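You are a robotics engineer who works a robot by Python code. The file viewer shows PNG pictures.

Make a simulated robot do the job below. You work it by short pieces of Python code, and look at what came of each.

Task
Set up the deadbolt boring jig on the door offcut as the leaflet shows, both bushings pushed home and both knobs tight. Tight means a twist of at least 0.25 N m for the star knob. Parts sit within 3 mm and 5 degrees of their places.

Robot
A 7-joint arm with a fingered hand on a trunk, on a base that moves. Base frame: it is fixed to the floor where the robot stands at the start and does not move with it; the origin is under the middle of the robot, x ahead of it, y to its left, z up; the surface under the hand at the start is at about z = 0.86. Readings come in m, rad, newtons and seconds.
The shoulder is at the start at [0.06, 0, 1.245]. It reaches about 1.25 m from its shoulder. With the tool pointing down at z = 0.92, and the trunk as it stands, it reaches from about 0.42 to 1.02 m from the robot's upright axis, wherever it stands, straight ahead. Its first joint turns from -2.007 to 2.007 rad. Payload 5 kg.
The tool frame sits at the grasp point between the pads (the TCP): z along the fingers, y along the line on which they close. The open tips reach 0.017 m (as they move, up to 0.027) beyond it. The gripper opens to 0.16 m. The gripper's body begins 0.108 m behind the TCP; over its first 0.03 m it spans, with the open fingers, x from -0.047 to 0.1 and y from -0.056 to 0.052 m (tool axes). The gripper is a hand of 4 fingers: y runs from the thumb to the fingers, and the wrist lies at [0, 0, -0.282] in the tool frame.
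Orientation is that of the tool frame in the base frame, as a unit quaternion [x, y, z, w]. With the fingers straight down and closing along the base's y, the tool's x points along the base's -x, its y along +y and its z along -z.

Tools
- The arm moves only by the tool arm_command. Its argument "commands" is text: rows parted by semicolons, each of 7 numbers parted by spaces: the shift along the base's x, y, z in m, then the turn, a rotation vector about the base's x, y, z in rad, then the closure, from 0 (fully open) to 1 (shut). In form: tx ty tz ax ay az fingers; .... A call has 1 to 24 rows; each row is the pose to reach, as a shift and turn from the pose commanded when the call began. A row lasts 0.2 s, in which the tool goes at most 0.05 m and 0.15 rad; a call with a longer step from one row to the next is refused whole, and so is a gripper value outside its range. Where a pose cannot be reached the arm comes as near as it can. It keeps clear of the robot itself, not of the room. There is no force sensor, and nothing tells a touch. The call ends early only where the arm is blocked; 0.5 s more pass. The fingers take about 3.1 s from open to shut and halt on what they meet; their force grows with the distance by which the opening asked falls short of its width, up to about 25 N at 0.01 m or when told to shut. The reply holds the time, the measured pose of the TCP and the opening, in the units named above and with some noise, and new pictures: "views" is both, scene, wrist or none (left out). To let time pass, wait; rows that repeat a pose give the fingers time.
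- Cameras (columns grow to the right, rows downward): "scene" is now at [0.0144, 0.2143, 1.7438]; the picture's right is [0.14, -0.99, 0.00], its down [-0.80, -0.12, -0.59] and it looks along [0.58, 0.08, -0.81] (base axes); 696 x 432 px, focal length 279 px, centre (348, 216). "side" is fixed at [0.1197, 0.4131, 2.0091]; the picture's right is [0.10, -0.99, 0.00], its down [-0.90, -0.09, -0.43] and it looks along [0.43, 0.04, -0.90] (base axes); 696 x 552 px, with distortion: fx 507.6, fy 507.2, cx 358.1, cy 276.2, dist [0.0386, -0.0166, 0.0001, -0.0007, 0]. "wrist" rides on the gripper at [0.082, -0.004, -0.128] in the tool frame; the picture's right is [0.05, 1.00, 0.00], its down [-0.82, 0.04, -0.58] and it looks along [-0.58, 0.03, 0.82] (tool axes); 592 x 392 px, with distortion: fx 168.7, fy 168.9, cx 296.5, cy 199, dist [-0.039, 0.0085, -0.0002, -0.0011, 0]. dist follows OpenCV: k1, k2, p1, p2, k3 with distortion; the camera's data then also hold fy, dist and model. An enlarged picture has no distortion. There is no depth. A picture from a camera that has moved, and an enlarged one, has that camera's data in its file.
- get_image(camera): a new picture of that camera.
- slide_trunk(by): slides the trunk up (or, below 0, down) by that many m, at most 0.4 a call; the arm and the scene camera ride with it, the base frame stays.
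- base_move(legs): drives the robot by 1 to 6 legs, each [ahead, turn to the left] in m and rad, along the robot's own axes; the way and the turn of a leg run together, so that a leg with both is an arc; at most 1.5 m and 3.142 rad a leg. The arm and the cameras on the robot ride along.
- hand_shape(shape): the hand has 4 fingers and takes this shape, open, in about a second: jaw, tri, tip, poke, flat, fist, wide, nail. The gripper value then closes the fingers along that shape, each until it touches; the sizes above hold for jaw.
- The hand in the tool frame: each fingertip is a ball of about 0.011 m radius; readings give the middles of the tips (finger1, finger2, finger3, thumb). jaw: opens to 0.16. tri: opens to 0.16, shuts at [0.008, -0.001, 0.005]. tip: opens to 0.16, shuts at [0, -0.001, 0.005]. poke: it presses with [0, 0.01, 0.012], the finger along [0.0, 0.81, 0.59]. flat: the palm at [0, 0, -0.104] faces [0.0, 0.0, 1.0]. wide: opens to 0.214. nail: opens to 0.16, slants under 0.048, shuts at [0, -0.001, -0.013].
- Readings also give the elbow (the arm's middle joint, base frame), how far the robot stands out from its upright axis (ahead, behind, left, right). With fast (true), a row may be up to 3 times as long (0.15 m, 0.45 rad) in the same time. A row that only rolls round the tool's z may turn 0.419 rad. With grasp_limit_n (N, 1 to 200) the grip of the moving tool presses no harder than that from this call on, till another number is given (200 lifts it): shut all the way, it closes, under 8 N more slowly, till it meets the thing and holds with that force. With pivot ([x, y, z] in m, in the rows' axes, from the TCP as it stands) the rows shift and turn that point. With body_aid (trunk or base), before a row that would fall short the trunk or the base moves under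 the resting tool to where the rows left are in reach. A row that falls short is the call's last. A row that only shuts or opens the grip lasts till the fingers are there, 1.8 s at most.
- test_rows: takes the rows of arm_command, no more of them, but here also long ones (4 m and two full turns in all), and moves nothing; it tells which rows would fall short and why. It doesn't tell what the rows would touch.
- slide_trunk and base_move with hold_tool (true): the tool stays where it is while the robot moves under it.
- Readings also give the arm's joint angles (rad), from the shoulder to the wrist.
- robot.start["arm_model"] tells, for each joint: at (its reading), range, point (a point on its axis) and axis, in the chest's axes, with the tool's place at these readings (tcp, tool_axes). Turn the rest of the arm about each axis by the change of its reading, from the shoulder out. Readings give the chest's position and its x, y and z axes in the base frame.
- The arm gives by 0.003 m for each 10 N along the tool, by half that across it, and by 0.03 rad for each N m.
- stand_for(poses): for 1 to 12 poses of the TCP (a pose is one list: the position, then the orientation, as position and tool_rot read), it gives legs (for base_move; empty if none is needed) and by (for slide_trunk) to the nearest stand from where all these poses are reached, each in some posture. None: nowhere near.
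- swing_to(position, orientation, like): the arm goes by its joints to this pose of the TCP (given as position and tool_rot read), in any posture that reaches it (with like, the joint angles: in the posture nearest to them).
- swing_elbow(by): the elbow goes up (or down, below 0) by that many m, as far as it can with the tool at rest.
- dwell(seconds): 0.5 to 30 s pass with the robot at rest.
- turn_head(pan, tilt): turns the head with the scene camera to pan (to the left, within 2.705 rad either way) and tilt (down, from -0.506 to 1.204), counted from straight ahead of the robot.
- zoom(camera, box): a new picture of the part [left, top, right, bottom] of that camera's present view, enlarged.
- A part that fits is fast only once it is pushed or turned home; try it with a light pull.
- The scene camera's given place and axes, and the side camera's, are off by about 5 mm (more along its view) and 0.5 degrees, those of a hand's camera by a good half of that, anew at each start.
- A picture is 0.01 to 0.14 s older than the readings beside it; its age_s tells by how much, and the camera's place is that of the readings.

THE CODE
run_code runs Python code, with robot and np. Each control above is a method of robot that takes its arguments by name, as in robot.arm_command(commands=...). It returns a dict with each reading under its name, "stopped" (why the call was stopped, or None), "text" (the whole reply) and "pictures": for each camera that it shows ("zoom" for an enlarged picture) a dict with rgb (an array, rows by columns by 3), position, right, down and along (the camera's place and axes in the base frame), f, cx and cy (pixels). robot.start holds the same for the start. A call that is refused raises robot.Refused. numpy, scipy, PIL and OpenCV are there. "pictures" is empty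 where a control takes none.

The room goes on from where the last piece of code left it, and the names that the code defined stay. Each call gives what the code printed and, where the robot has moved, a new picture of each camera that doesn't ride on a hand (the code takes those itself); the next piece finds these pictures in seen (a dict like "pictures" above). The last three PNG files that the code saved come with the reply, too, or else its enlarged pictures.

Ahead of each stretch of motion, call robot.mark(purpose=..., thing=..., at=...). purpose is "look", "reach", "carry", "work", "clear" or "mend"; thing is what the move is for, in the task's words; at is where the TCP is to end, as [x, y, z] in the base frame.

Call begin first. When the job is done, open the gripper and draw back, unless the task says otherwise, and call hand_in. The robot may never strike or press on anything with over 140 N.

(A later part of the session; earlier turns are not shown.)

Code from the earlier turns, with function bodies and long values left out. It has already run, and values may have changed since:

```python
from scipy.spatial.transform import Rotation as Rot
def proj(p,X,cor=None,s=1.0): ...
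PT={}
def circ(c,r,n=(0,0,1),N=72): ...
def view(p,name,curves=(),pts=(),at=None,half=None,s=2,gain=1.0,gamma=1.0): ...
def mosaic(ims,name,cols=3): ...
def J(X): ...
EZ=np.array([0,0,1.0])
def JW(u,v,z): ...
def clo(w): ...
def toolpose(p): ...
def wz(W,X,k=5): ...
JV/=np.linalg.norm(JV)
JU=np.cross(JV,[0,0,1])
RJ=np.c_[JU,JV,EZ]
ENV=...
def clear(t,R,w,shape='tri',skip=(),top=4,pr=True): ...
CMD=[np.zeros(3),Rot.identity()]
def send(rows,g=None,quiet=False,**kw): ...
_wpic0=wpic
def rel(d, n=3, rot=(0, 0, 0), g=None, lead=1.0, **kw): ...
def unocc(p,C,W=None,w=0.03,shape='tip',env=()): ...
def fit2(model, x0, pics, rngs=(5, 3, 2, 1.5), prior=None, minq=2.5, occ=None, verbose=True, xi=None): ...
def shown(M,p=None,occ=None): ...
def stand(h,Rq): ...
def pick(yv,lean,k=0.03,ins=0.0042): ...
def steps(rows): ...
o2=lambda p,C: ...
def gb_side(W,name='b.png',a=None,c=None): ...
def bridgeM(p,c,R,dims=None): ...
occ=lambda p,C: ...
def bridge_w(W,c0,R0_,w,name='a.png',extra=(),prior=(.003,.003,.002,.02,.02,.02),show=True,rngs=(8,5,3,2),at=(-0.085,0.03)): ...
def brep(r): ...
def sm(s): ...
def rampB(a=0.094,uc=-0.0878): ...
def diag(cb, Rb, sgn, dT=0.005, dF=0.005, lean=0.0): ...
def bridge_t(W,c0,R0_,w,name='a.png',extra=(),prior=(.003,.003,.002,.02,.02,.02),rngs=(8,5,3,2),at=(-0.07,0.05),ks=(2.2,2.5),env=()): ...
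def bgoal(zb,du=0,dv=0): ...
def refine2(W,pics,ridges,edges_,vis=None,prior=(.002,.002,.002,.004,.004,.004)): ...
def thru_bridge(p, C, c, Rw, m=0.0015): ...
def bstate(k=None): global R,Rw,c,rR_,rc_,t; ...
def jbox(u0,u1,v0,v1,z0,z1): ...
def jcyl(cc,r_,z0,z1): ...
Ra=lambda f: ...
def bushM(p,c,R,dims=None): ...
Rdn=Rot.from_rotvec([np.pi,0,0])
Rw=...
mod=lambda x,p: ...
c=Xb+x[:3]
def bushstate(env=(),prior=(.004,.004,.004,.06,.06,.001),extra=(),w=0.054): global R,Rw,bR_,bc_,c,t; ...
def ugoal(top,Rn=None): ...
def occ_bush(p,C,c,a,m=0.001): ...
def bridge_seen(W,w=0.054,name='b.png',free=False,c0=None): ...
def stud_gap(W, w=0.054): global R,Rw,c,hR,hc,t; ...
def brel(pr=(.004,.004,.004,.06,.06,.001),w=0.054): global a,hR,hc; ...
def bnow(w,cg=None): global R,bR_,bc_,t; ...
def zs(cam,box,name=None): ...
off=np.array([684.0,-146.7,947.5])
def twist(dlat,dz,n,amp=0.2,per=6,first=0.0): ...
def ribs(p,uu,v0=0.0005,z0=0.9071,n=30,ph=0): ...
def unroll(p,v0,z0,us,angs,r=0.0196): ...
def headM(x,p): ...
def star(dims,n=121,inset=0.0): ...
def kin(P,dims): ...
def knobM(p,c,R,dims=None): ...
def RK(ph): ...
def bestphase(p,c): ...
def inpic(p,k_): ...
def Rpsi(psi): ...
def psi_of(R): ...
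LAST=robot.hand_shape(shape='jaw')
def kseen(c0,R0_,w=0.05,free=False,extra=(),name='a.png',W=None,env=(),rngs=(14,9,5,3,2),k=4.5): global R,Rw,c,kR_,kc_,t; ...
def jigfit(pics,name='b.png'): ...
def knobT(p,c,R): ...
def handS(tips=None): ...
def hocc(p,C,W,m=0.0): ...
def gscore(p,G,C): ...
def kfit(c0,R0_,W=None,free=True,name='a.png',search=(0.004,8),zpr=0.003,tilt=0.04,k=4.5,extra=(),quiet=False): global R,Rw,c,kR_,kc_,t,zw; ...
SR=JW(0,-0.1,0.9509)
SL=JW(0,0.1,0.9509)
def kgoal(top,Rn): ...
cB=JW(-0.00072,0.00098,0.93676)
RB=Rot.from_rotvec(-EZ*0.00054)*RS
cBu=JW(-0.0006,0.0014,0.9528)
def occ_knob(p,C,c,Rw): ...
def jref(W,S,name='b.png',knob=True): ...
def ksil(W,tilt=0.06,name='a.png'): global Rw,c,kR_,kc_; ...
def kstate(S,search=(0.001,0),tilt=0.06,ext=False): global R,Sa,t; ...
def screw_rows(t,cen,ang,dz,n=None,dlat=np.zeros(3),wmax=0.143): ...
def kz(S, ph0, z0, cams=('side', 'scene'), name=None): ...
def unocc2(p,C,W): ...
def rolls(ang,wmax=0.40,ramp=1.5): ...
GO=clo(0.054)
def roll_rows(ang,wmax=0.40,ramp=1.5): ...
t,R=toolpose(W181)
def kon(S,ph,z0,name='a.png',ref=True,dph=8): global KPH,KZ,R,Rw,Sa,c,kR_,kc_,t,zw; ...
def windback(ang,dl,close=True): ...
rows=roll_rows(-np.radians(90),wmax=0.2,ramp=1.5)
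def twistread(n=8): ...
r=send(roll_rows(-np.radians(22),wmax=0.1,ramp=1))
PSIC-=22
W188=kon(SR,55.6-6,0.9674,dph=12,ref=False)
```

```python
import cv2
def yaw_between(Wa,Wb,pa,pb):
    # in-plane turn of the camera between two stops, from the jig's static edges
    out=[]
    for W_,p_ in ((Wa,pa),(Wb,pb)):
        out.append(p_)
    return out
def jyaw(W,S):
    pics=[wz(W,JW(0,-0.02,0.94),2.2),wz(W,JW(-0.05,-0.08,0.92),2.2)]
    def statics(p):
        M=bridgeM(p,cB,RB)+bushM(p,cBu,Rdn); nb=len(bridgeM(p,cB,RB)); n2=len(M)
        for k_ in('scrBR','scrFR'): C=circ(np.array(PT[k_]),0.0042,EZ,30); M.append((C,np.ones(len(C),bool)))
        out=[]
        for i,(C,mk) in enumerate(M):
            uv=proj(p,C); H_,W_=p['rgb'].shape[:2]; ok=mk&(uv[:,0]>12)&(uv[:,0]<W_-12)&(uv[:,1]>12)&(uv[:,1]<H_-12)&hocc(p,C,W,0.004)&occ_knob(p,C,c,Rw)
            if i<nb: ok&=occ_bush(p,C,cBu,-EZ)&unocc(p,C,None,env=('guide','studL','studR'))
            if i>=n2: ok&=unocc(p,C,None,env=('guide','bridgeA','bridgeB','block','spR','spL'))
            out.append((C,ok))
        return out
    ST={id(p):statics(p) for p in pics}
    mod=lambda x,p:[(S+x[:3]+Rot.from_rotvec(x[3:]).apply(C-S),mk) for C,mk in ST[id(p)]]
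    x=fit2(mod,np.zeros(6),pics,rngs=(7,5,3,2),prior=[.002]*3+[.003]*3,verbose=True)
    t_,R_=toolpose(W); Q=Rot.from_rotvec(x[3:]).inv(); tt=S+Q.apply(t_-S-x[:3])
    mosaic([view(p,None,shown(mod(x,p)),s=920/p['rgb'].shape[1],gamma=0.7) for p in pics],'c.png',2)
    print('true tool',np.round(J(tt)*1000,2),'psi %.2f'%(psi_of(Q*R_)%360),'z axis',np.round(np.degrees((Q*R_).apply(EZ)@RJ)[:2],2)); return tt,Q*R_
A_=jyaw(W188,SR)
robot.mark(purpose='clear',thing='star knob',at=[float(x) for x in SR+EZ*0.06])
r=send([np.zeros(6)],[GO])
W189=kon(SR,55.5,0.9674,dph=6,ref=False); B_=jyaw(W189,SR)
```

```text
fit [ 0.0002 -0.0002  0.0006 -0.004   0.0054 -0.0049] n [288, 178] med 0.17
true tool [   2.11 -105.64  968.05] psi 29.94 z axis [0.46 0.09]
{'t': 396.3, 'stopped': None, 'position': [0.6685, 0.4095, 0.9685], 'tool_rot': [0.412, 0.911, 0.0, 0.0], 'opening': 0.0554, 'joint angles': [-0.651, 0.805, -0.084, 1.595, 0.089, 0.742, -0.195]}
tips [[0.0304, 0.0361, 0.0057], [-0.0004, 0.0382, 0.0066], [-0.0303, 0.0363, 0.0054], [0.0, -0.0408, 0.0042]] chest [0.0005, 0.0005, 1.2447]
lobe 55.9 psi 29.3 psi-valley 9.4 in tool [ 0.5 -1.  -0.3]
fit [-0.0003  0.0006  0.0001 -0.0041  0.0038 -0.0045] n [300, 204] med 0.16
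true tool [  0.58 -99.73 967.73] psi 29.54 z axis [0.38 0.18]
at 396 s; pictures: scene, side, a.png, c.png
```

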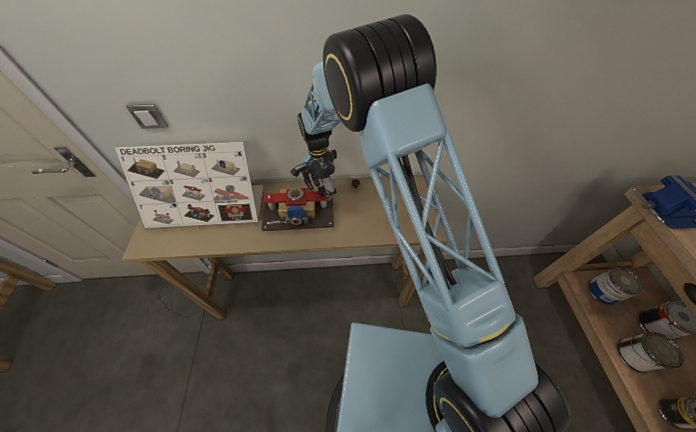

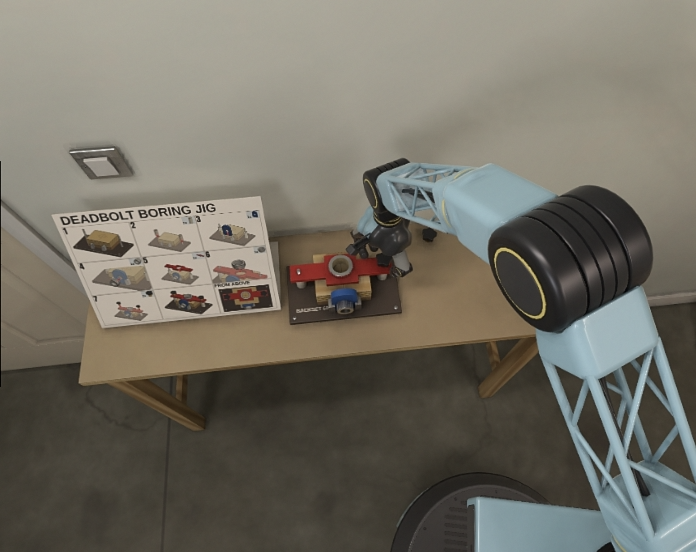

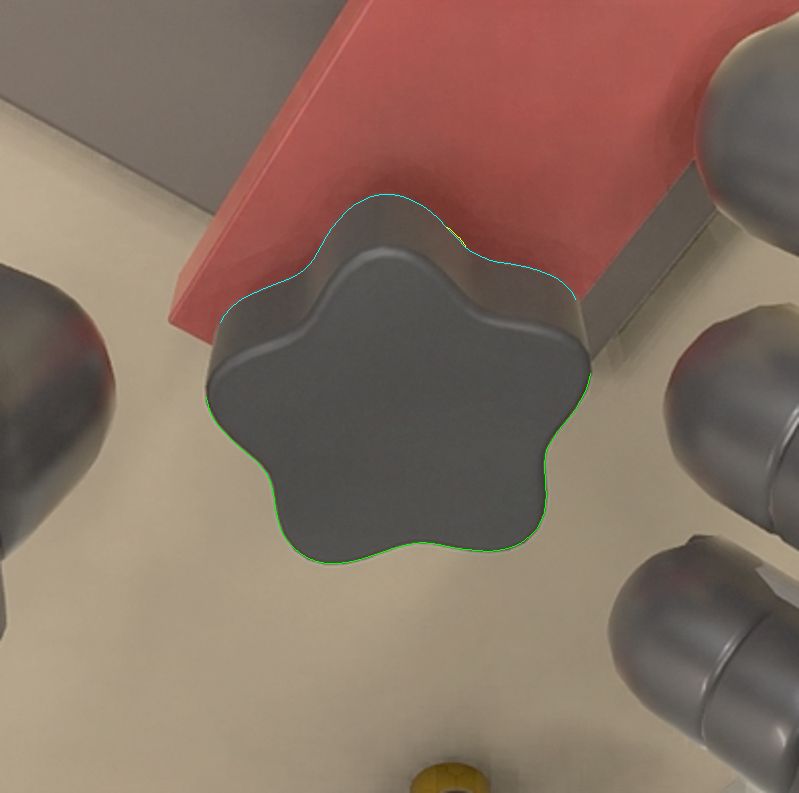

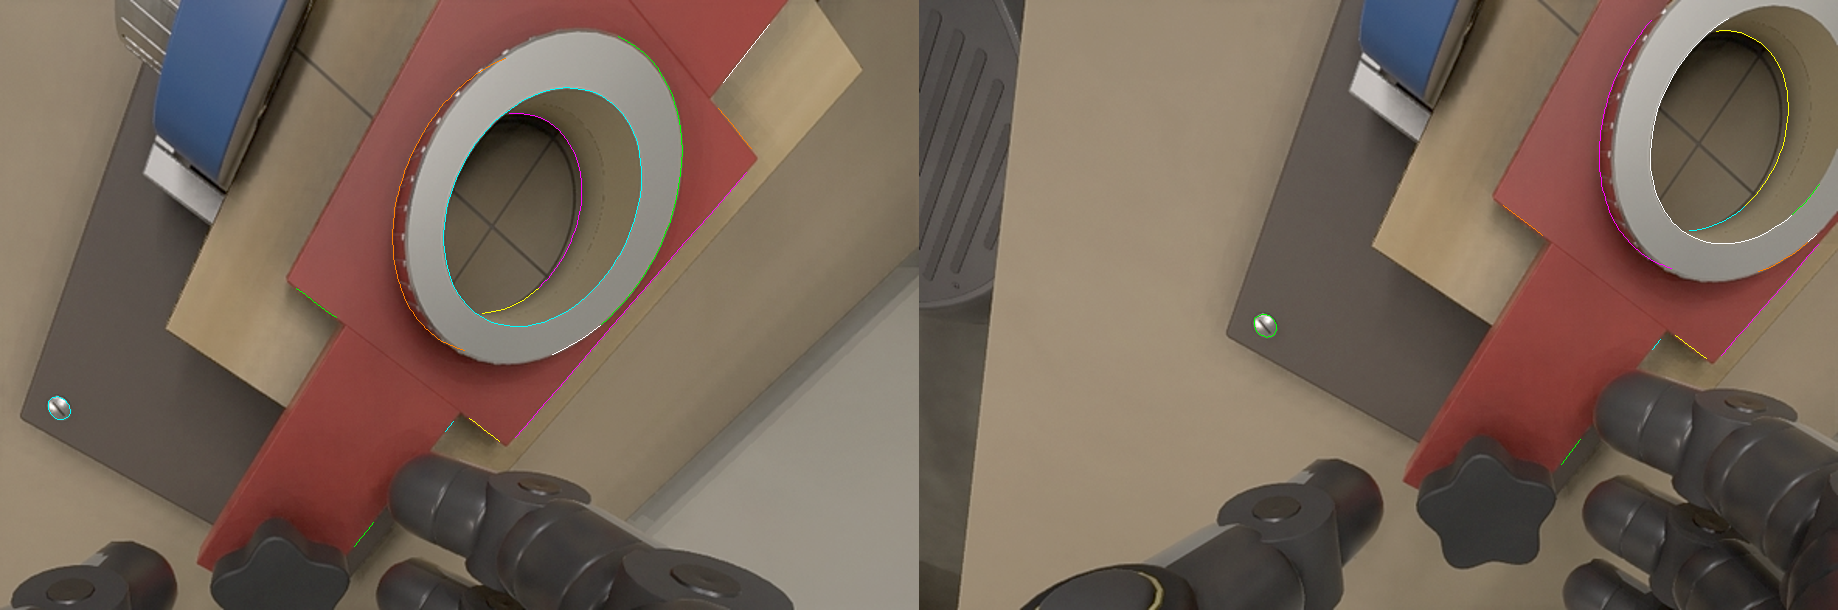

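```python
print(clear(t,R,0.16,'tip',skip=('studR',)))
for p_ in (20,0,-20,-40,-60): print(p_,clear(t,Rpsi(p_),0.03,'tip',skip=('studR',),pr=False)[:2])
robot.mark(purpose='work',thing='star knob',at=[float(x) for x in SR+EZ*0.017])
LAST=robot.hand_shape(shape='tip'); GRIP=0
a_=np.radians(-9.6); dl=R.apply([0.0004,-0.0012,0.0005])
rows=[np.r_[dl*0.5,0,0,a_*0.5],np.r_[dl,0,0,a_]]
r=send(rows+[rows[-1]]*2,[clo(0.05)]*3+[clo(0.018)]); PSIC-=9.6
print(r['opening'])
```

```text
[(20.3, 'wall', 'f3'), (25.4, 'bridgeB', 'f1'), (28.0, 'block', 'f1'), (31.1, 'bushL', 'f1')]
[(20.3, 'wall', 'f3'), (25.4, 'bridgeB', 'f1'), (28.0, 'block', 'f1'), (31.1, 'bushL', 'f1'), (35.6, 'block', 'f2'), (40.0, 'bridgeB', 'f2'), (40.1, 'bridgeA', 'f1'), (48.2, 'block', 'f3'), (49.7, 'wall', 'f1'), (53.3, 'bridgeA', 'f2'), (56.4, 'bushL', 'f2'), (57.7, 'bridgeA', 'th'), (58.6, 'wall', 'f2'), (63.8, 'bridgeB', 'f3'), (67.0, 'bridgeA', 'f3'), (76.2, 'spR', 'f2'), (76.4, 'spR', 'th'), (77.8, 'block', 'th'), (79.5, 'plate', 'f1'), (79.6, 'plate', 'th'), (80.6, 'spR', 'f1'), (80.6, 'spR', 'f3'), (82.6, 'plate', 'f2'), (83.9, 'bushL', 'f3'), (86.8, 'wall', 'wrist'), (87.8, 'plate', 'f3'), (90.7, 'table', 'f1'), (90.7, 'table', 'f2'), (90.8, 'table', 'f3'), (90.9, 'table', 'th'), (92.2, 'wall', 'palm'), (102.1, 'guide', 'th'), (105.1, 'bridgeB', 'th'), (107.9, 'bushS', 'f1'), (108.5, 'lipR', 'th'), (108.5, 'postR', 'th'), (109.2, 'wall', 'back'), (114.2, 'guide', 'f1'), (120.4, 'bushS', 'f2'), (123.6, 'bushL', 'th'), (123.6, 'bushS', 'th'), (123.8, 'bushL', 'palm'), (126.0, 'postR', 'f1'), (126.1, 'spL', 'f1'), (127.6, 'guide', 'cam'), (129.1, 'studL', 'f1'), (129.7, 'guide', 'palm'), (131.0, 'guide', 'f2'), (132.4, 'bushL', 'cam'), (135.1, 'bushS', 'f3'), (136.8, 'bridgeA', 'palm'), (137.9, 'bridgeB',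 'palm'), (138.3, 'postL', 'f1'), (140.1, 'knob1', 'f3'), (140.3, 'postR', 'f2'), (142.1, 'lipR', 'f1'), (146.9, 'bridgeB', 'cam'), (148.1, 'block', 'palm'), (148.8, 'bridgeA', 'cam'), (149.0, 'spR', 'palm'), (149.1, 'bridgeA', 'back'), (150.8, 'lipL', 'f1'), (151.7, 'guide', 'f3'), (155.2, 'spL', 'f2'), (155.7, 'bushS', 'palm'), (156.6, 'lipR', 'f2'), (158.0, 'block', 'cam'), (158.5, 'postR', 'f3'), (158.7, 'bushS', 'cam'), (158.9, 'studL', 'f2'), (162.1, 'postL', 'f2'), (164.2, 'knob1', 'f2'), (164.3, 'spR', 'back'), (165.8, 'lipL', 'th'), (165.9, 'leaflet', 'f1'), (170.1, 'spR', 'cam'), (170.5, 'wall', 'cam'), (172.3, 'postL', 'th'), (172.3, 'wall', 'th'), (172.8, 'bushL', 'wrist'), (173.1, 'bushL', 'back'), (173.4, 'lipL', 'f2'), (174.6, 'lipR', 'f3'), (175.7, 'block', 'back'), (175.9, 'postR', 'palm'), (176.8, 'bridgeA', 'wrist'), (178.0, 'guide', 'wrist'), (178.4, 'lipR', 'palm'), (179.0, 'bridgeB', 'back'), (179.3, 'postR', 'cam'), (179.5, 'studL', 'cam'), (180.7, 'knob1', 'th'), (181.2, 'lipR', 'cam'), (184.5, 'spL', 'f3'), (185.5, 'bridgeB', 'wrist'), (186.7, 'postL', 'cam'), (186.9, 'lipL', 'cam'), (187.5, 'postL', 'f3'), (188.8, 'guide', 'back'), (188.8, 'studL', 'f3'), (189.0, 'leaflet', 'cam'), (189.0, 'spR', 'wrist'), (189.6, 'studL', 'palm'), (189.9, 'knob1', 'f1'), (190.7, 'block', 'wrist'), (196.1, 'spL', 'cam'), (197.9, 'lipL', 'f3'), (198.0, 'leaflet', 'palm'), (200.2, 'postL', 'palm'), (200.5, 'leaflet', 'f2'), (201.6, 'lipL', 'palm'), (201.7, 'plate', 'palm'), (203.4, 'spL', 'palm'), (206.2, 'bushS', 'back'), (207.0, 'bushS', 'wrist'), (211.7, 'plate', 'cam'), (212.2, 'plate', 'back'), (213.4, 'knob1', 'back'), (213.7, 'table', 'palm'), (214.9, 'knob1', 'palm'), (223.2, 'leaflet', 'f3'), (223.4, 'postR', 'back'), (223.4, 'postR', 'wrist'), (223.7, 'table',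 'cam'), (223.8, 'table', 'back'), (225.6, 'leaflet', 'wrist'), (228.0, 'lipR', 'wrist'), (230.1, 'lipR', 'back'), (233.5, 'studL', 'th'), (236.1, 'spL', 'th'), (241.8, 'plate', 'wrist'), (242.7, 'studL', 'wrist'), (247.8, 'postL', 'wrist'), (249.1, 'lipL', 'wrist'), (253.8, 'table', 'wrist'), (257.2, 'spL', 'wrist'), (262.3, 'postL', 'back'), (262.9, 'knob1', 'wrist'), (264.1, 'lipL', 'back'), (268.6, 'leaflet', 'th'), (269.3, 'studL', 'back'), (277.7, 'spL', 'back'), (277.8, 'knob1', 'cam'), (287.2, 'leaflet', 'back')]
20 [(14.0, 'bridgeA', 'f2'), (14.6, 'bridgeA', 'th')]
0 [(14.3, 'bridgeA', 'f2'), (15.0, 'bridgeA', 'th')]
-20 [(14.0, 'bridgeA', 'f2'), (14.6, 'bridgeA', 'th')]
-40 [(13.6, 'bridgeA', 'f2'), (14.1, 'bridgeA', 'th')]
-60 [(13.6, 'bridgeA', 'f2'), (14.1, 'bridgeA', 'th')]
{'t': 400.6, 'stopped': None, 'position': [0.6687, 0.4095, 0.9664], 'tool_rot': [0.484, 0.875, 0.001, 0.002], 'opening': 0.032, 'joint angles': [-0.677, 0.808, -0.122, 1.599, 0.129, 0.738, -0.061]}
tips [[0.0296, 0.1098, -0.0037], [0.0002, 0.0251, 0.006], [-0.0296, 0.1102, -0.0022], [0.0002, -0.0294, 0.0045]] chest [0.0007, 0.0006, 1.2446]
0.032
at 401 s; pictures: scene, side
```

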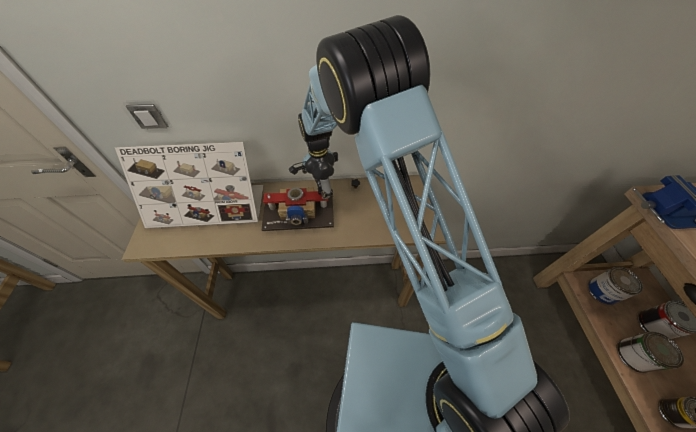

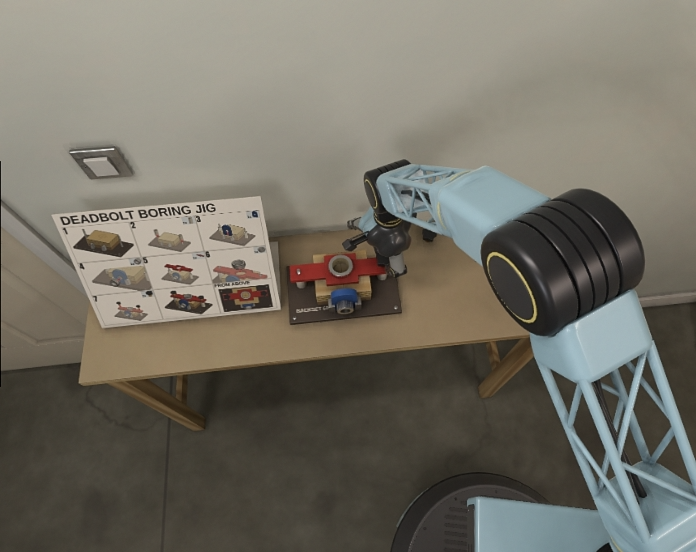

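```python
W190=kon(SR,55.7,0.9674,dph=6,ref=False,name=None); A_=jyaw(W190,SR); print('cmd',PSIC)
r=send(roll_rows(-np.radians(18),wmax=0.1,ramp=1)); PSIC-=18
W191=kon(SR,55.7-7,0.9674,dph=12,ref=False); B_=jyaw(W191,SR); print('cmd',PSIC)
```

```text
lobe 56.0 psi 19.9 psi-valley -0.1 in tool [ 1.3 -0.2 -2.2]
fit [ 0.      0.0006  0.0001 -0.0026  0.0034 -0.0044] n [303, 193] med 0.22
true tool [   0.34 -100.74  965.67] psi 20.11 z axis [0.42 0.15]
cmd 19.4
{'t': 402.1, 'stopped': None, 'position': [0.668, 0.4141, 0.9664], 'tool_rot': [0.613, 0.79, 0.005, 0.0], 'opening': 0.0311, 'joint angles': [-0.728, 0.813, -0.192, 1.597, 0.208, 0.742, 0.194]}
tips [[0.0303, 0.0973, 0.0039], [0.0002, 0.0251, 0.006], [-0.0293, 0.0953, 0.0045], [0.0, -0.0277, 0.0028]] chest [0.0008, 0.001, 1.2447]
lobe 55.1 psi 2.1 psi-valley -16.9 in tool [-3.1 -0.7 -2.2]
fit [ 0.0005 -0.0002  0.0007 -0.0007  0.0038 -0.0072] n [346, 215] med 0.4
true tool [  0.39 -96.33 965.73] psi 2.56 z axis [0.62 0.24]
cmd 1.3999999999999986
at 402 s; pictures: scene, side, a.png, c.png
```

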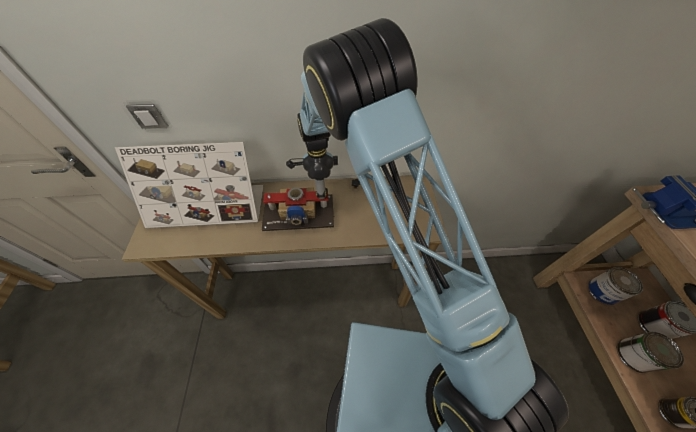

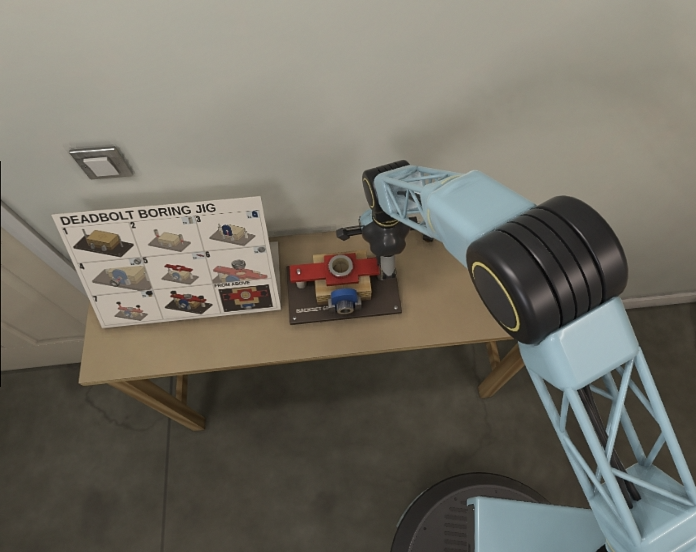

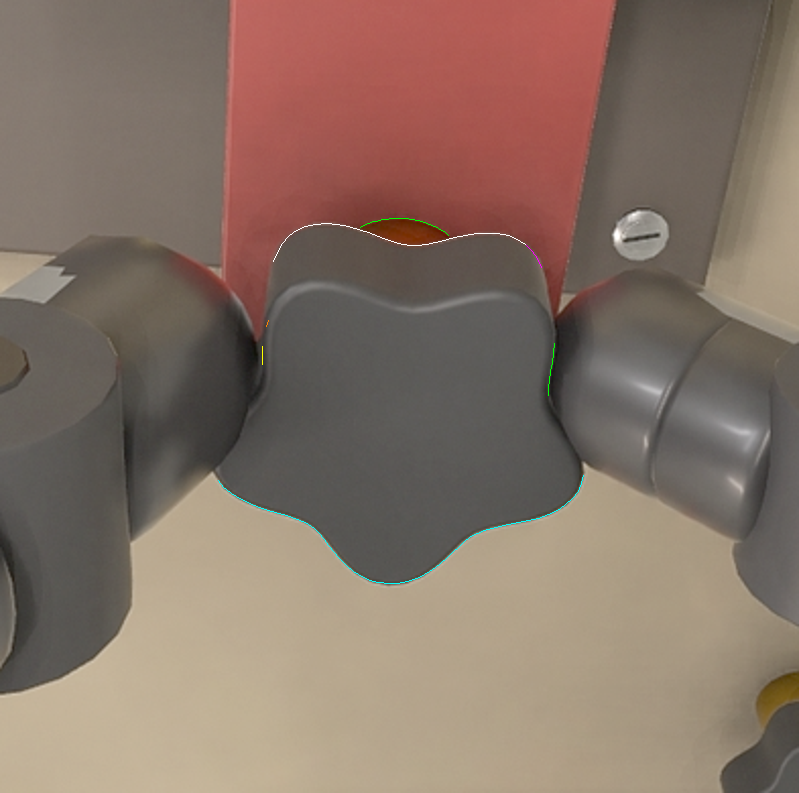

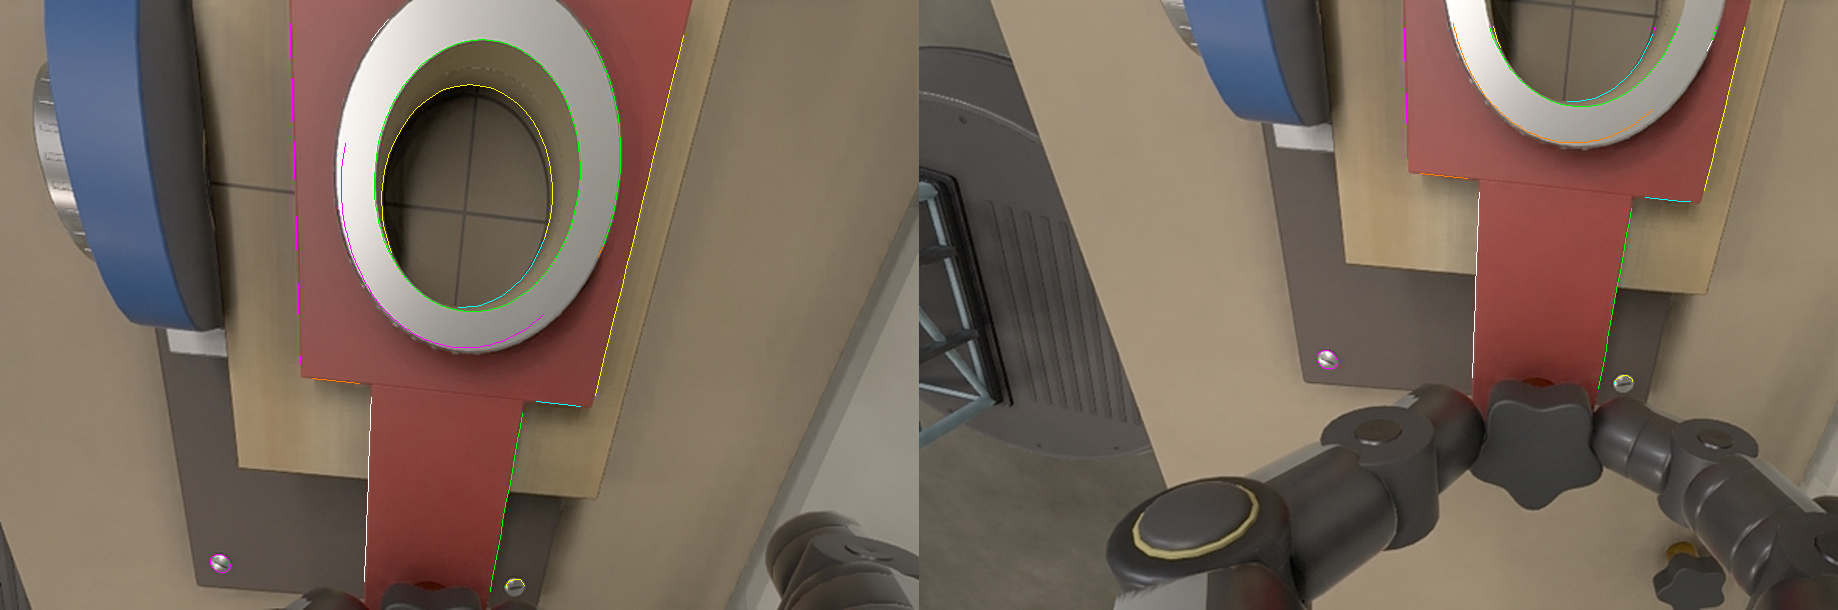

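```python
dl=R.apply([-0.0015,-0.012,0]); dl[2]=0
cmd_before=CMD[0].copy()
r=rel(dl,n=5)
W192=kon(SR,55.1-3,0.9674,dph=9,ref=False); B2_=jyaw(W192,SR); print('cmd',PSIC)
print('short',np.round((J(CMD[0])-J(np.array(LAST['position'])))*1000+off,1),'moved',np.round(R.inv().apply(B2_[0]-B_[0])*1000,2))
```

```text
{'t': 403.5, 'stopped': None, 'position': [0.6626, 0.4135, 0.9671], 'tool_rot': [0.613, 0.79, 0.009, 0.004], 'opening': 0.0298, 'joint angles': [-0.735, 0.798, -0.192, 1.628, 0.206, 0.714, 0.194]}
tips [[0.0303, 0.0973, 0.0039], [0.0006, 0.029, 0.0072], [-0.0293, 0.0953, 0.0045], [-0.0006, -0.023, 0.0016]] chest [0.0018, 0.0016, 1.2449]
lobe 55.2 psi 2.2 psi-valley -16.9 in tool [-3.2  4.4 -1.5]
fit [ 0.0013  0.     -0.     -0.0007  0.0028 -0.0084] n [350, 215] med 0.27
true tool [ -4.68 -96.54 966.58] psi 2.70 z axis [1.35 0.33]
cmd 1.3999999999999986
short [-7.8 -8.1  1.2] moved [-0.01 -5.06 -0.95]
at 403 s; pictures: scene, side, a.png, c.png
```

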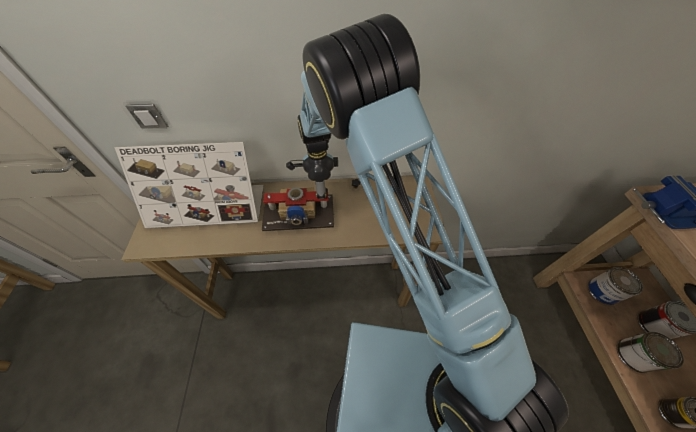

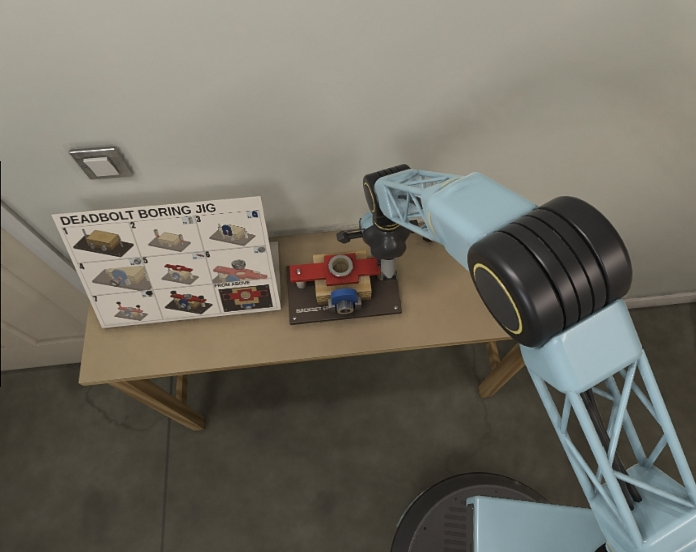

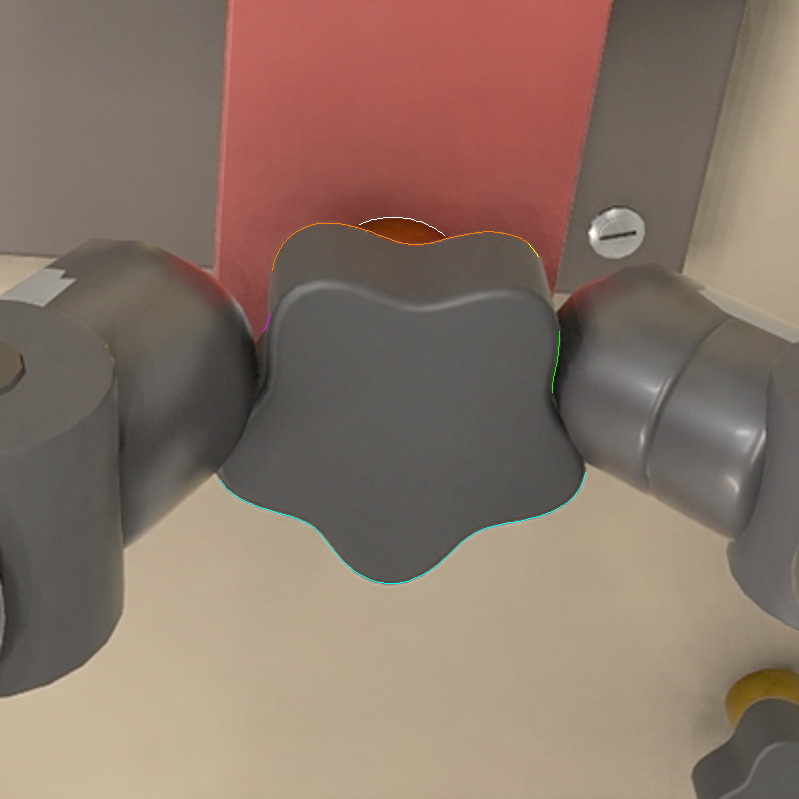

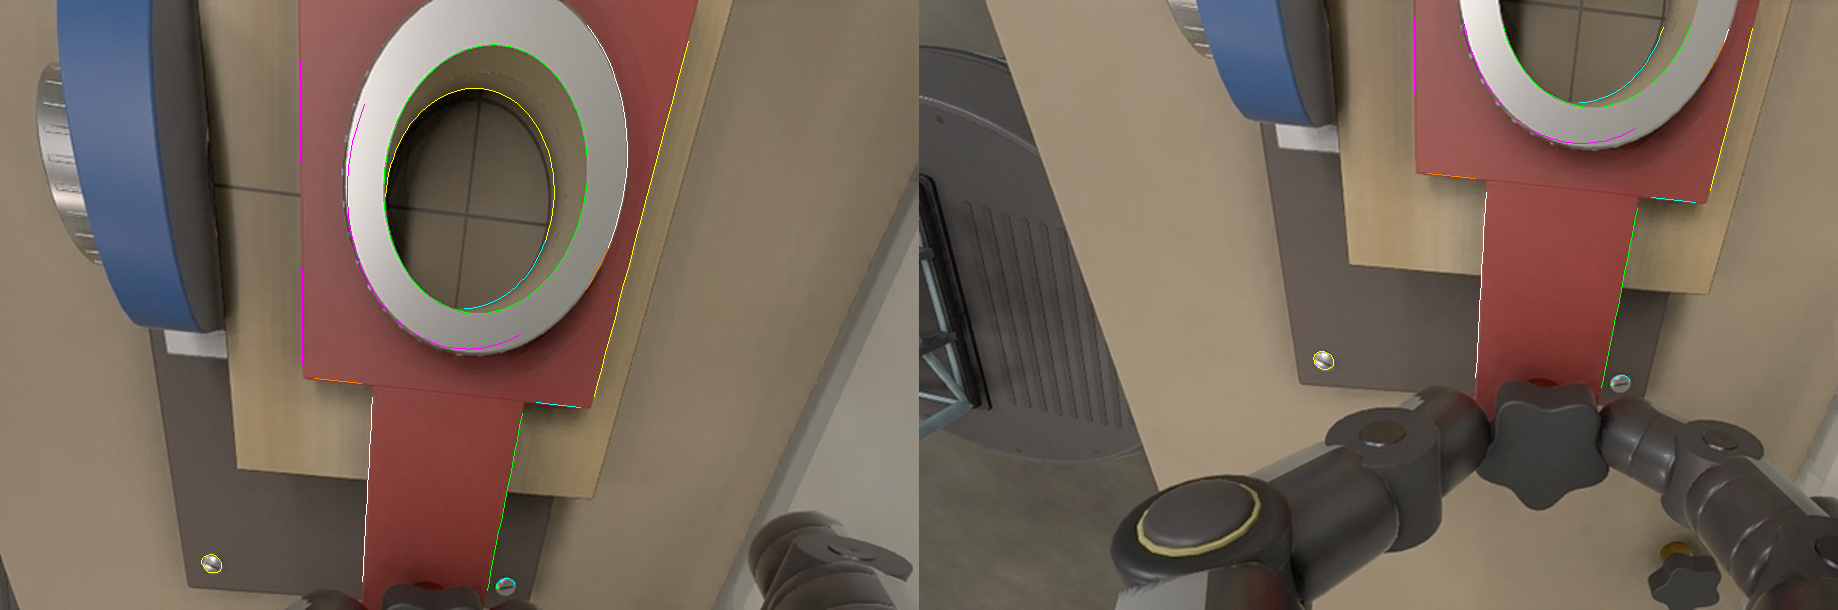

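```python
dl=R.apply([0,0.0035,0]); dl[2]=0
r=rel(dl,n=4,rot=(0,0,-np.radians(11))); PSIC-=11
W193=kon(SR,55.1-4,0.9674,dph=9,ref=False); B3_=jyaw(W193,SR); print('cmd',PSIC)
print('short',np.round((J(CMD[0])-J(np.array(LAST['position'])))*1000+off,1),'moved',np.round(R.inv().apply(B3_[0]-B2_[0])*1000,2))
```

```text
{'t': 404.5, 'stopped': None, 'position': [0.6633, 0.4154, 0.9672], 'tool_rot': [0.68, 0.733, 0.008, 0.004], 'opening': 0.0294, 'joint angles': [-0.764, 0.806, -0.234, 1.616, 0.25, 0.73, 0.342]}
tips [[0.0303, 0.0973, 0.0039], [0.0006, 0.029, 0.0072], [-0.0293, 0.0953, 0.0045], [0.0002, -0.0217, 0.0023]] chest [0.0006, 0.0017, 1.2462]
lobe 53.3 psi 352.1 psi-valley -25.3 in tool [-4.9  4.3 -0.8]
fit [-0.0002 -0.      0.0001 -0.0023  0.003  -0.0104] n [327, 186] med 0.23
true tool [ -3.69 -94.17 967.35] psi 352.66 z axis [1.08 0.24]
cmd -9.600000000000001
short [-5.4 -9.7  1.1] moved [ 2.49  0.67 -0.75]
at 405 s; pictures: scene, side, a.png, c.png
```

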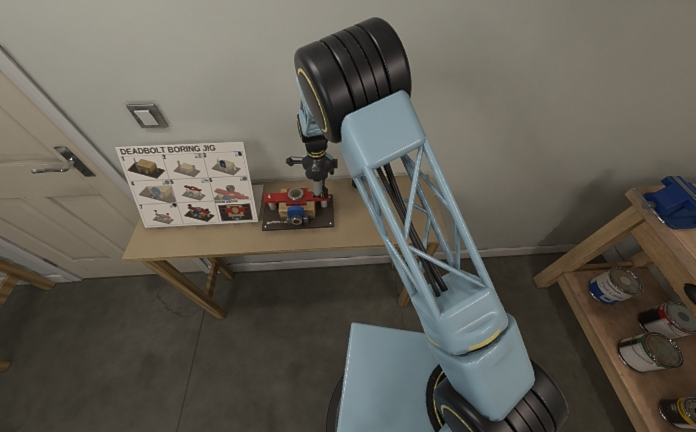

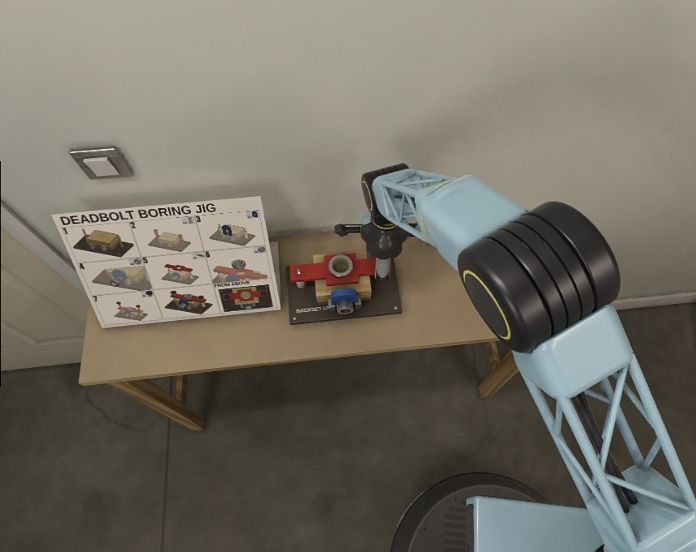

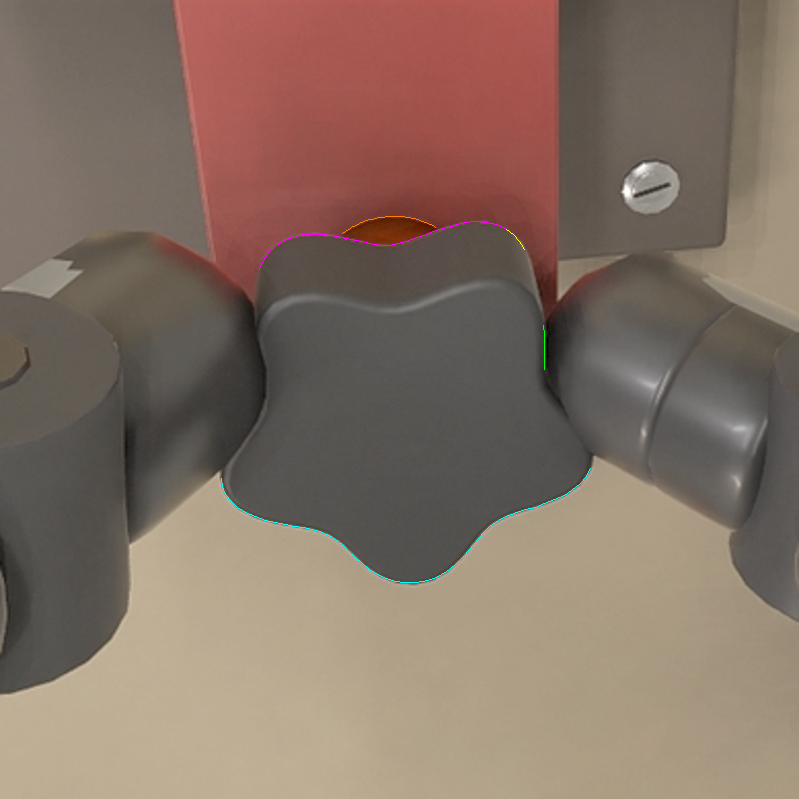

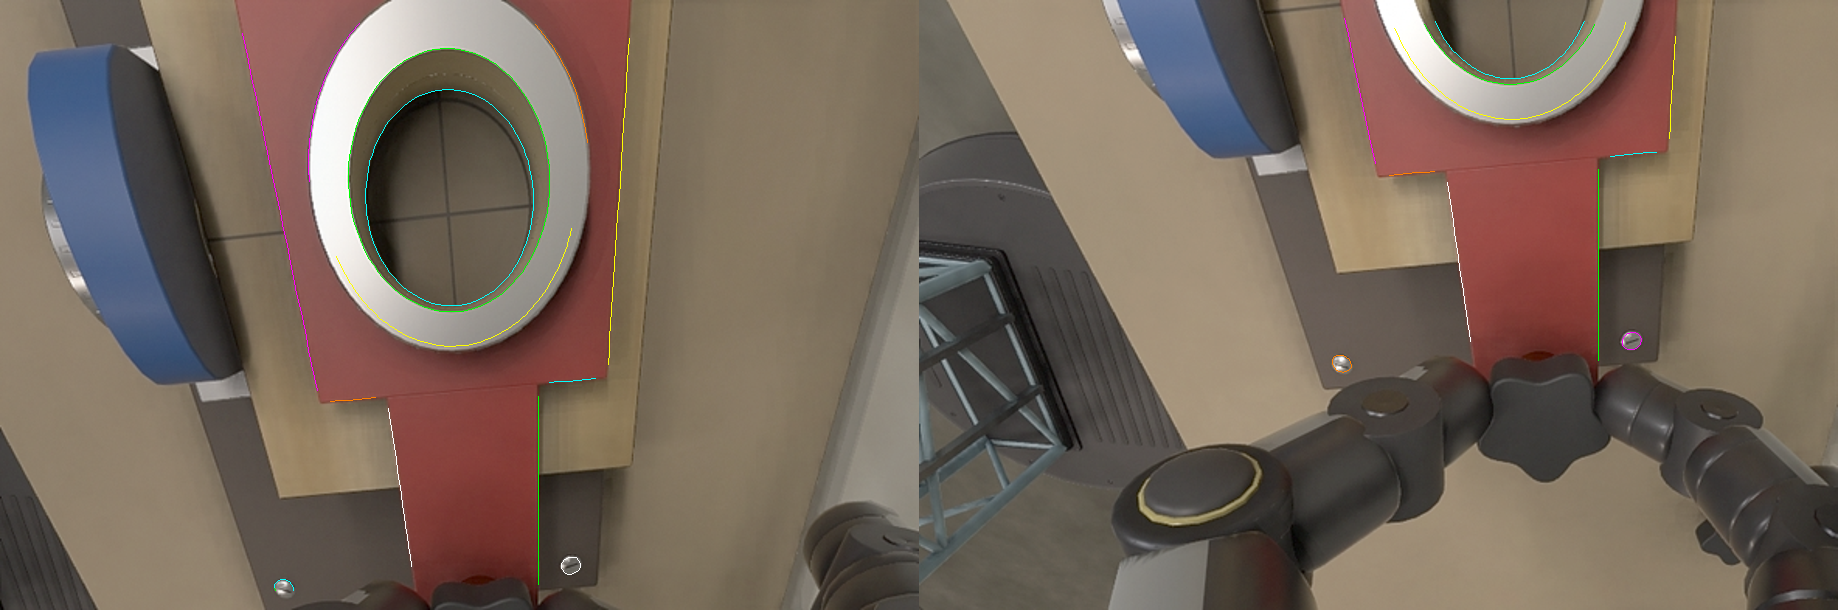

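```python
robot.mark(purpose='clear',thing='star knob',at=[float(x) for x in SR+EZ*0.06])
dl=0.0055*JU+0.0045*JV
rows=[np.r_[dl*0.5,0,0,0.008],np.r_[dl,0,0,0.016],np.r_[dl,0,0,0.016]]
r=send(rows,[GRIP,GRIP,clo(0.056)]); PSIC+=0.9
W194=kon(SR,53.3,0.9674,dph=6,ref=False); B4_=jyaw(W194,SR); print('cmd',PSIC)
KR=(np.r_[SR[:2],0.9674],RK(KPH)); ENV['knobR']=jcyl(SR,0.0197,0.937,0.9676)
lf=ENV['leaflet']; print([ (k_,np.round(v_.cell_contents,4) if not callable(v_.cell_contents) and not isinstance(v_.cell_contents,Rot) else v_.cell_contents) for k_,v_ in zip(lf.__code__.co_freevars,lf.__closure__ or [])])
def leanpose(S,psi,lam,top=0.9726,kc=(0,0.001,-0.0005)):
    Rz=Rpsi(psi); Rl=Rz*Rot.from_rotvec([0,np.radians(lam),0]); pc=np.r_[S[:2],top]+Rz.apply([0,0,0.005])
    return pc-Rl.apply(np.array(kc)+[0,0,0.005]),Rl
for w_ in (0.03,0.052):
  print('w',w_)
  for psi in range(60,420,10):
    print(psi,[clear(*leanpose(SL,psi,lam),w_,'jaw',skip=('studL','bridgeA','bridgeB'),pr=False)[0] for lam in(-20,0,20)])
```

```text
{'t': 406.6, 'stopped': None, 'position': [0.6649, 0.4113, 0.9667], 'tool_rot': [0.683, 0.73, 0.002, 0.001], 'opening': 0.0569, 'joint angles': [-0.757, 0.815, -0.234, 1.604, 0.251, 0.747, 0.346]}
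tips [[0.03, 0.1237, -0.014], [-0.0001, 0.0392, 0.0067], [-0.0295, 0.1195, -0.0114], [-0.0002, -0.0411, 0.0047]] chest [-0.0003, 0.0007, 1.246]
lobe 54.1 psi 351.7 psi-valley -26.5 in tool [-0.3  2.5 -1.9]
fit [-0.0007  0.0007  0.0003 -0.0001  0.001  -0.0074] n [316, 180] med 0.27
true tool [ -2.46 -98.93 966.58] psi 352.08 z axis [0.29 0.15]
cmd -8.700000000000001
[('R', array([[ 0.4918, -0.2114, -0.8447],
       [ 0.1064,  0.9774, -0.1827],
       [ 0.8642,  0.    ,  0.5032]])), ('c', array([0.5863, 0.8755, 0.9952])), ('h', array([0.1498, 0.22  , 0.003 ]))]
w 0.03
60 [(-9.4, 'leaflet', 'f2'), (-11.1, 'leaflet', 'f2'), (-3.7, 'leaflet', 'f1')]
70 [(-9.0, 'leaflet', 'f3'), (-8.8, 'leaflet', 'f2'), (-8.9, 'leaflet', 'f2')]
80 [(-9.0, 'leaflet', 'f3'), (-12.6, 'leaflet', 'f3'), (-15.0, 'leaflet', 'f2')]
90 [(-8.4, 'leaflet', 'f3'), (-16.0, 'leaflet', 'f3'), (-11.0, 'wall', 'wrist')]
100 [(-7.3, 'leaflet', 'f3'), (-13.9, 'leaflet', 'f3'), (-12.8, 'leaflet', 'f3')]
110 [(-6.3, 'leaflet', 'f3'), (-13.7, 'leaflet', 'f3'), (-17.1, 'leaflet', 'f3')]
120 [(-1.7, 'leaflet', 'f3'), (-10.5, 'leaflet', 'f3'), (-16.2, 'leaflet', 'f3')]
130 [(2.2, 'leaflet', 'f3'), (-4.9, 'leaflet', 'f3'), (-16.3, 'leaflet', 'back')]
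140 [(5.5, 'leaflet', 'f3'), (0.1, 'leaflet', 'f3'), (-14.5, 'leaflet', 'back')]
150 [(8.4, 'leaflet', 'f3'), (4.6, 'leaflet', 'f3'), (-13.5, 'leaflet', 'palm')]
160 [(12.8, 'leaflet', 'f3'), (8.8, 'leaflet', 'f3'), (-16.8, 'leaflet', 'palm')]
170 [(18.3, 'leaflet', 'f3'), (13.9, 'leaflet', 'f3'), (-7.8, 'leaflet', 'palm')]
180 [(19.9, 'block', 'f1'), (19.8, 'leaflet', 'f3'), (2.5, 'leaflet', 'palm')]
190 [(19.3, 'block', 'f1'), (21.0, 'leaflet', 'palm'), (-1.5, 'leaflet', 'th')]
200 [(19.1, 'block', 'f1'), (17.8, 'leaflet', 'th'), (-6.8, 'leaflet', 'th')]
210 [(16.8, 'bushL', 'f1'), (8.3, 'leaflet', 'th'), (-13.5, 'leaflet', 'th')]
220 [(12.4, 'bushL', 'f1'), (-2.3, 'leaflet', 'th'), (-19.3, 'leaflet', 'th')]
230 [(7.6, 'leaflet', 'th'), (-11.6, 'leaflet', 'th'), (-13.1, 'leaflet', 'th')]
240 [(-3.5, 'leaflet', 'th'), (-14.6, 'leaflet', 'th'), (-7.7, 'leaflet', 'th')]
250 [(-14.4, 'leaflet', 'th'), (-8.8, 'leaflet', 'th'), (-2.1, 'leaflet', 'th')]
260 [(-16.9, 'leaflet', 'th'), (-3.1, 'leaflet', 'th'), (3.3, 'leaflet', 'th')]
270 [(-10.9, 'wall', 'wrist'), (2.6, 'leaflet', 'th'), (7.7, 'leaflet', 'th')]
280 [(-14.5, 'leaflet', 'palm'), (8.1, 'leaflet', 'th'), (11.9, 'leaflet', 'th')]
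290 [(-10.8, 'leaflet', 'palm'), (0.6, 'leaflet', 'cam'), (14.0, 'bushL', 'f3')]
300 [(-8.7, 'leaflet', 'palm'), (-11.1, 'leaflet', 'cam'), (11.0, 'bushL', 'f3')]
310 [(-14.1, 'leaflet', 'cam'), (-5.7, 'leaflet', 'cam'), (10.5, 'bushL', 'f3')]
320 [(-15.0, 'leaflet', 'cam'), (4.3, 'leaflet', 'cam'), (12.4, 'bushL', 'f3')]
330 [(-21.9, 'leaflet', 'cam'), (15.6, 'leaflet', 'cam'), (16.8, 'bushL', 'f3')]
340 [(-12.3, 'leaflet', 'f1'), (25.4, 'leaflet', 'f1'), (19.1, 'block', 'f3')]
350 [(-15.3, 'leaflet', 'f1'), (17.7, 'leaflet', 'f1'), (19.3, 'block', 'f3')]
360 [(-15.6, 'leaflet', 'f1'), (9.5, 'leaflet', 'f1'), (17.3, 'leaflet', 'f1')]
370 [(-11.4, 'leaflet', 'f1'), (0.8, 'leaflet', 'f1'), (12.0, 'leaflet', 'f1')]
380 [(-14.9, 'leaflet', 'f1'), (-6.5, 'leaflet', 'f1'), (7.4, 'leaflet', 'f1')]
390 [(-17.4, 'leaflet', 'f1'), (-15.9, 'leaflet', 'f1'), (0.4, 'leaflet', 'f1')]
400 [(-16.9, 'leaflet', 'f1'), (-14.7, 'leaflet', 'f1'), (-5.3, 'leaflet', 'f1')]
410 [(-14.1, 'leaflet', 'f1'), (-11.3, 'leaflet', 'f1'), (-9.9, 'leaflet', 'f1')]
w 0.052
60 [(-13.9, 'leaflet', 'f2'), (-13.7, 'leaflet', 'f2'), (-7.7, 'leaflet', 'f1')]
70 [(-12.8, 'leaflet', 'f3'), (-12.4, 'leaflet', 'f2'), (-11.2, 'leaflet', 'f2')]
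80 [(-12.0, 'leaflet', 'f3'), (-14.0, 'leaflet', 'f3'), (-16.0, 'leaflet', 'f2')]
90 [(-13.6, 'leaflet', 'f3'), (-17.0, 'leaflet', 'f3'), (-11.0, 'wall', 'wrist')]
100 [(-13.6, 'leaflet', 'f3'), (-16.0, 'leaflet', 'f3'), (-13.2, 'leaflet', 'f3')]
110 [(-9.3, 'leaflet', 'f3'), (-15.7, 'leaflet', 'f3'), (-16.7, 'leaflet', 'f3')]
120 [(-5.2, 'leaflet', 'f3'), (-12.1, 'leaflet', 'f3'), (-15.3, 'leaflet', 'f3')]
130 [(-1.6, 'leaflet', 'f3'), (-6.4, 'leaflet', 'f3'), (-16.3, 'leaflet', 'back')]
140 [(3.2, 'leaflet', 'f3'), (-1.3, 'leaflet', 'f3'), (-14.5, 'leaflet', 'back')]
150 [(9.7, 'leaflet', 'f3'), (4.5, 'leaflet', 'f3'), (-13.5, 'leaflet', 'palm')]
160 [(16.8, 'leaflet', 'f3'), (11.6, 'leaflet', 'f3'), (-16.8, 'leaflet', 'palm')]
170 [(22.1, 'block', 'f1'), (18.9, 'leaflet', 'f3'), (-7.8, 'leaflet', 'palm')]
180 [(19.9, 'block', 'f1'), (20.3, 'leaflet', 'palm'), (2.5, 'leaflet', 'palm')]
190 [(19.1, 'block', 'f1'), (21.0, 'leaflet', 'palm'), (-1.7, 'leaflet', 'th')]
200 [(19.1, 'block', 'f1'), (17.4, 'leaflet', 'th'), (-7.5, 'leaflet', 'th')]
210 [(16.4, 'bushL', 'f1'), (7.4, 'leaflet', 'th'), (-15.0, 'leaflet', 'th')]
220 [(10.6, 'bushL', 'f1'), (-2.9, 'leaflet', 'th'), (-18.9, 'leaflet', 'th')]
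230 [(7.1, 'leaflet', 'th'), (-13.5, 'leaflet', 'th'), (-17.5, 'leaflet', 'th')]
240 [(-4.1, 'leaflet', 'th'), (-16.7, 'leaflet', 'th'), (-12.5, 'leaflet', 'th')]
250 [(-14.1, 'leaflet', 'th'), (-12.8, 'leaflet', 'th'), (-8.2, 'leaflet', 'th')]
260 [(-17.5, 'leaflet', 'th'), (-7.8, 'leaflet', 'th'), (-4.6, 'leaflet', 'th')]
270 [(-10.9, 'wall', 'wrist'), (-2.9, 'leaflet', 'th'), (-0.3, 'leaflet', 'th')]
280 [(-14.5, 'leaflet', 'palm'), (2.4, 'leaflet', 'th'), (3.7, 'leaflet', 'th')]
290 [(-10.8, 'leaflet', 'palm'), (0.6, 'leaflet', 'cam'), (8.0, 'leaflet', 'th')]
300 [(-8.7, 'leaflet', 'palm'), (-11.1, 'leaflet', 'cam'), (7.1, 'bushL', 'f3')]
310 [(-14.1, 'leaflet', 'cam'), (-5.7, 'leaflet', 'cam'), (7.5, 'bushL', 'f3')]
320 [(-15.0, 'leaflet', 'cam'), (4.3, 'leaflet', 'cam'), (10.6, 'bushL', 'f3')]
330 [(-21.9, 'leaflet', 'cam'), (15.6, 'leaflet', 'cam'), (16.4, 'bushL', 'f3')]
340 [(-12.3, 'leaflet', 'f1'), (25.6, 'leaflet', 'f1'), (19.1, 'block', 'f3')]
350 [(-15.3, 'leaflet', 'f1'), (18.0, 'leaflet', 'f1'), (19.1, 'block', 'f3')]
360 [(-14.7, 'leaflet', 'f1'), (9.5, 'leaflet', 'f1'), (20.0, 'block', 'f3')]
370 [(-12.1, 'leaflet', 'f1'), (0.4, 'leaflet', 'f1'), (15.0, 'leaflet', 'f1')]
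380 [(-16.0, 'leaflet', 'f1'), (-7.4, 'leaflet', 'f1'), (7.8, 'leaflet', 'f1')]
390 [(-16.3, 'leaflet', 'f1'), (-15.4, 'leaflet', 'f1'), (0.9, 'leaflet', 'f1')]
400 [(-16.4, 'leaflet', 'f1'), (-16.8, 'leaflet', 'f1'), (-8.2, 'leaflet', 'f1')]
410 [(-14.7, 'leaflet', 'f1'), (-16.0, 'leaflet', 'f1'), (-13.7, 'leaflet', 'f1')]
at 407 s; pictures: scene, side, a.png, c.png
```

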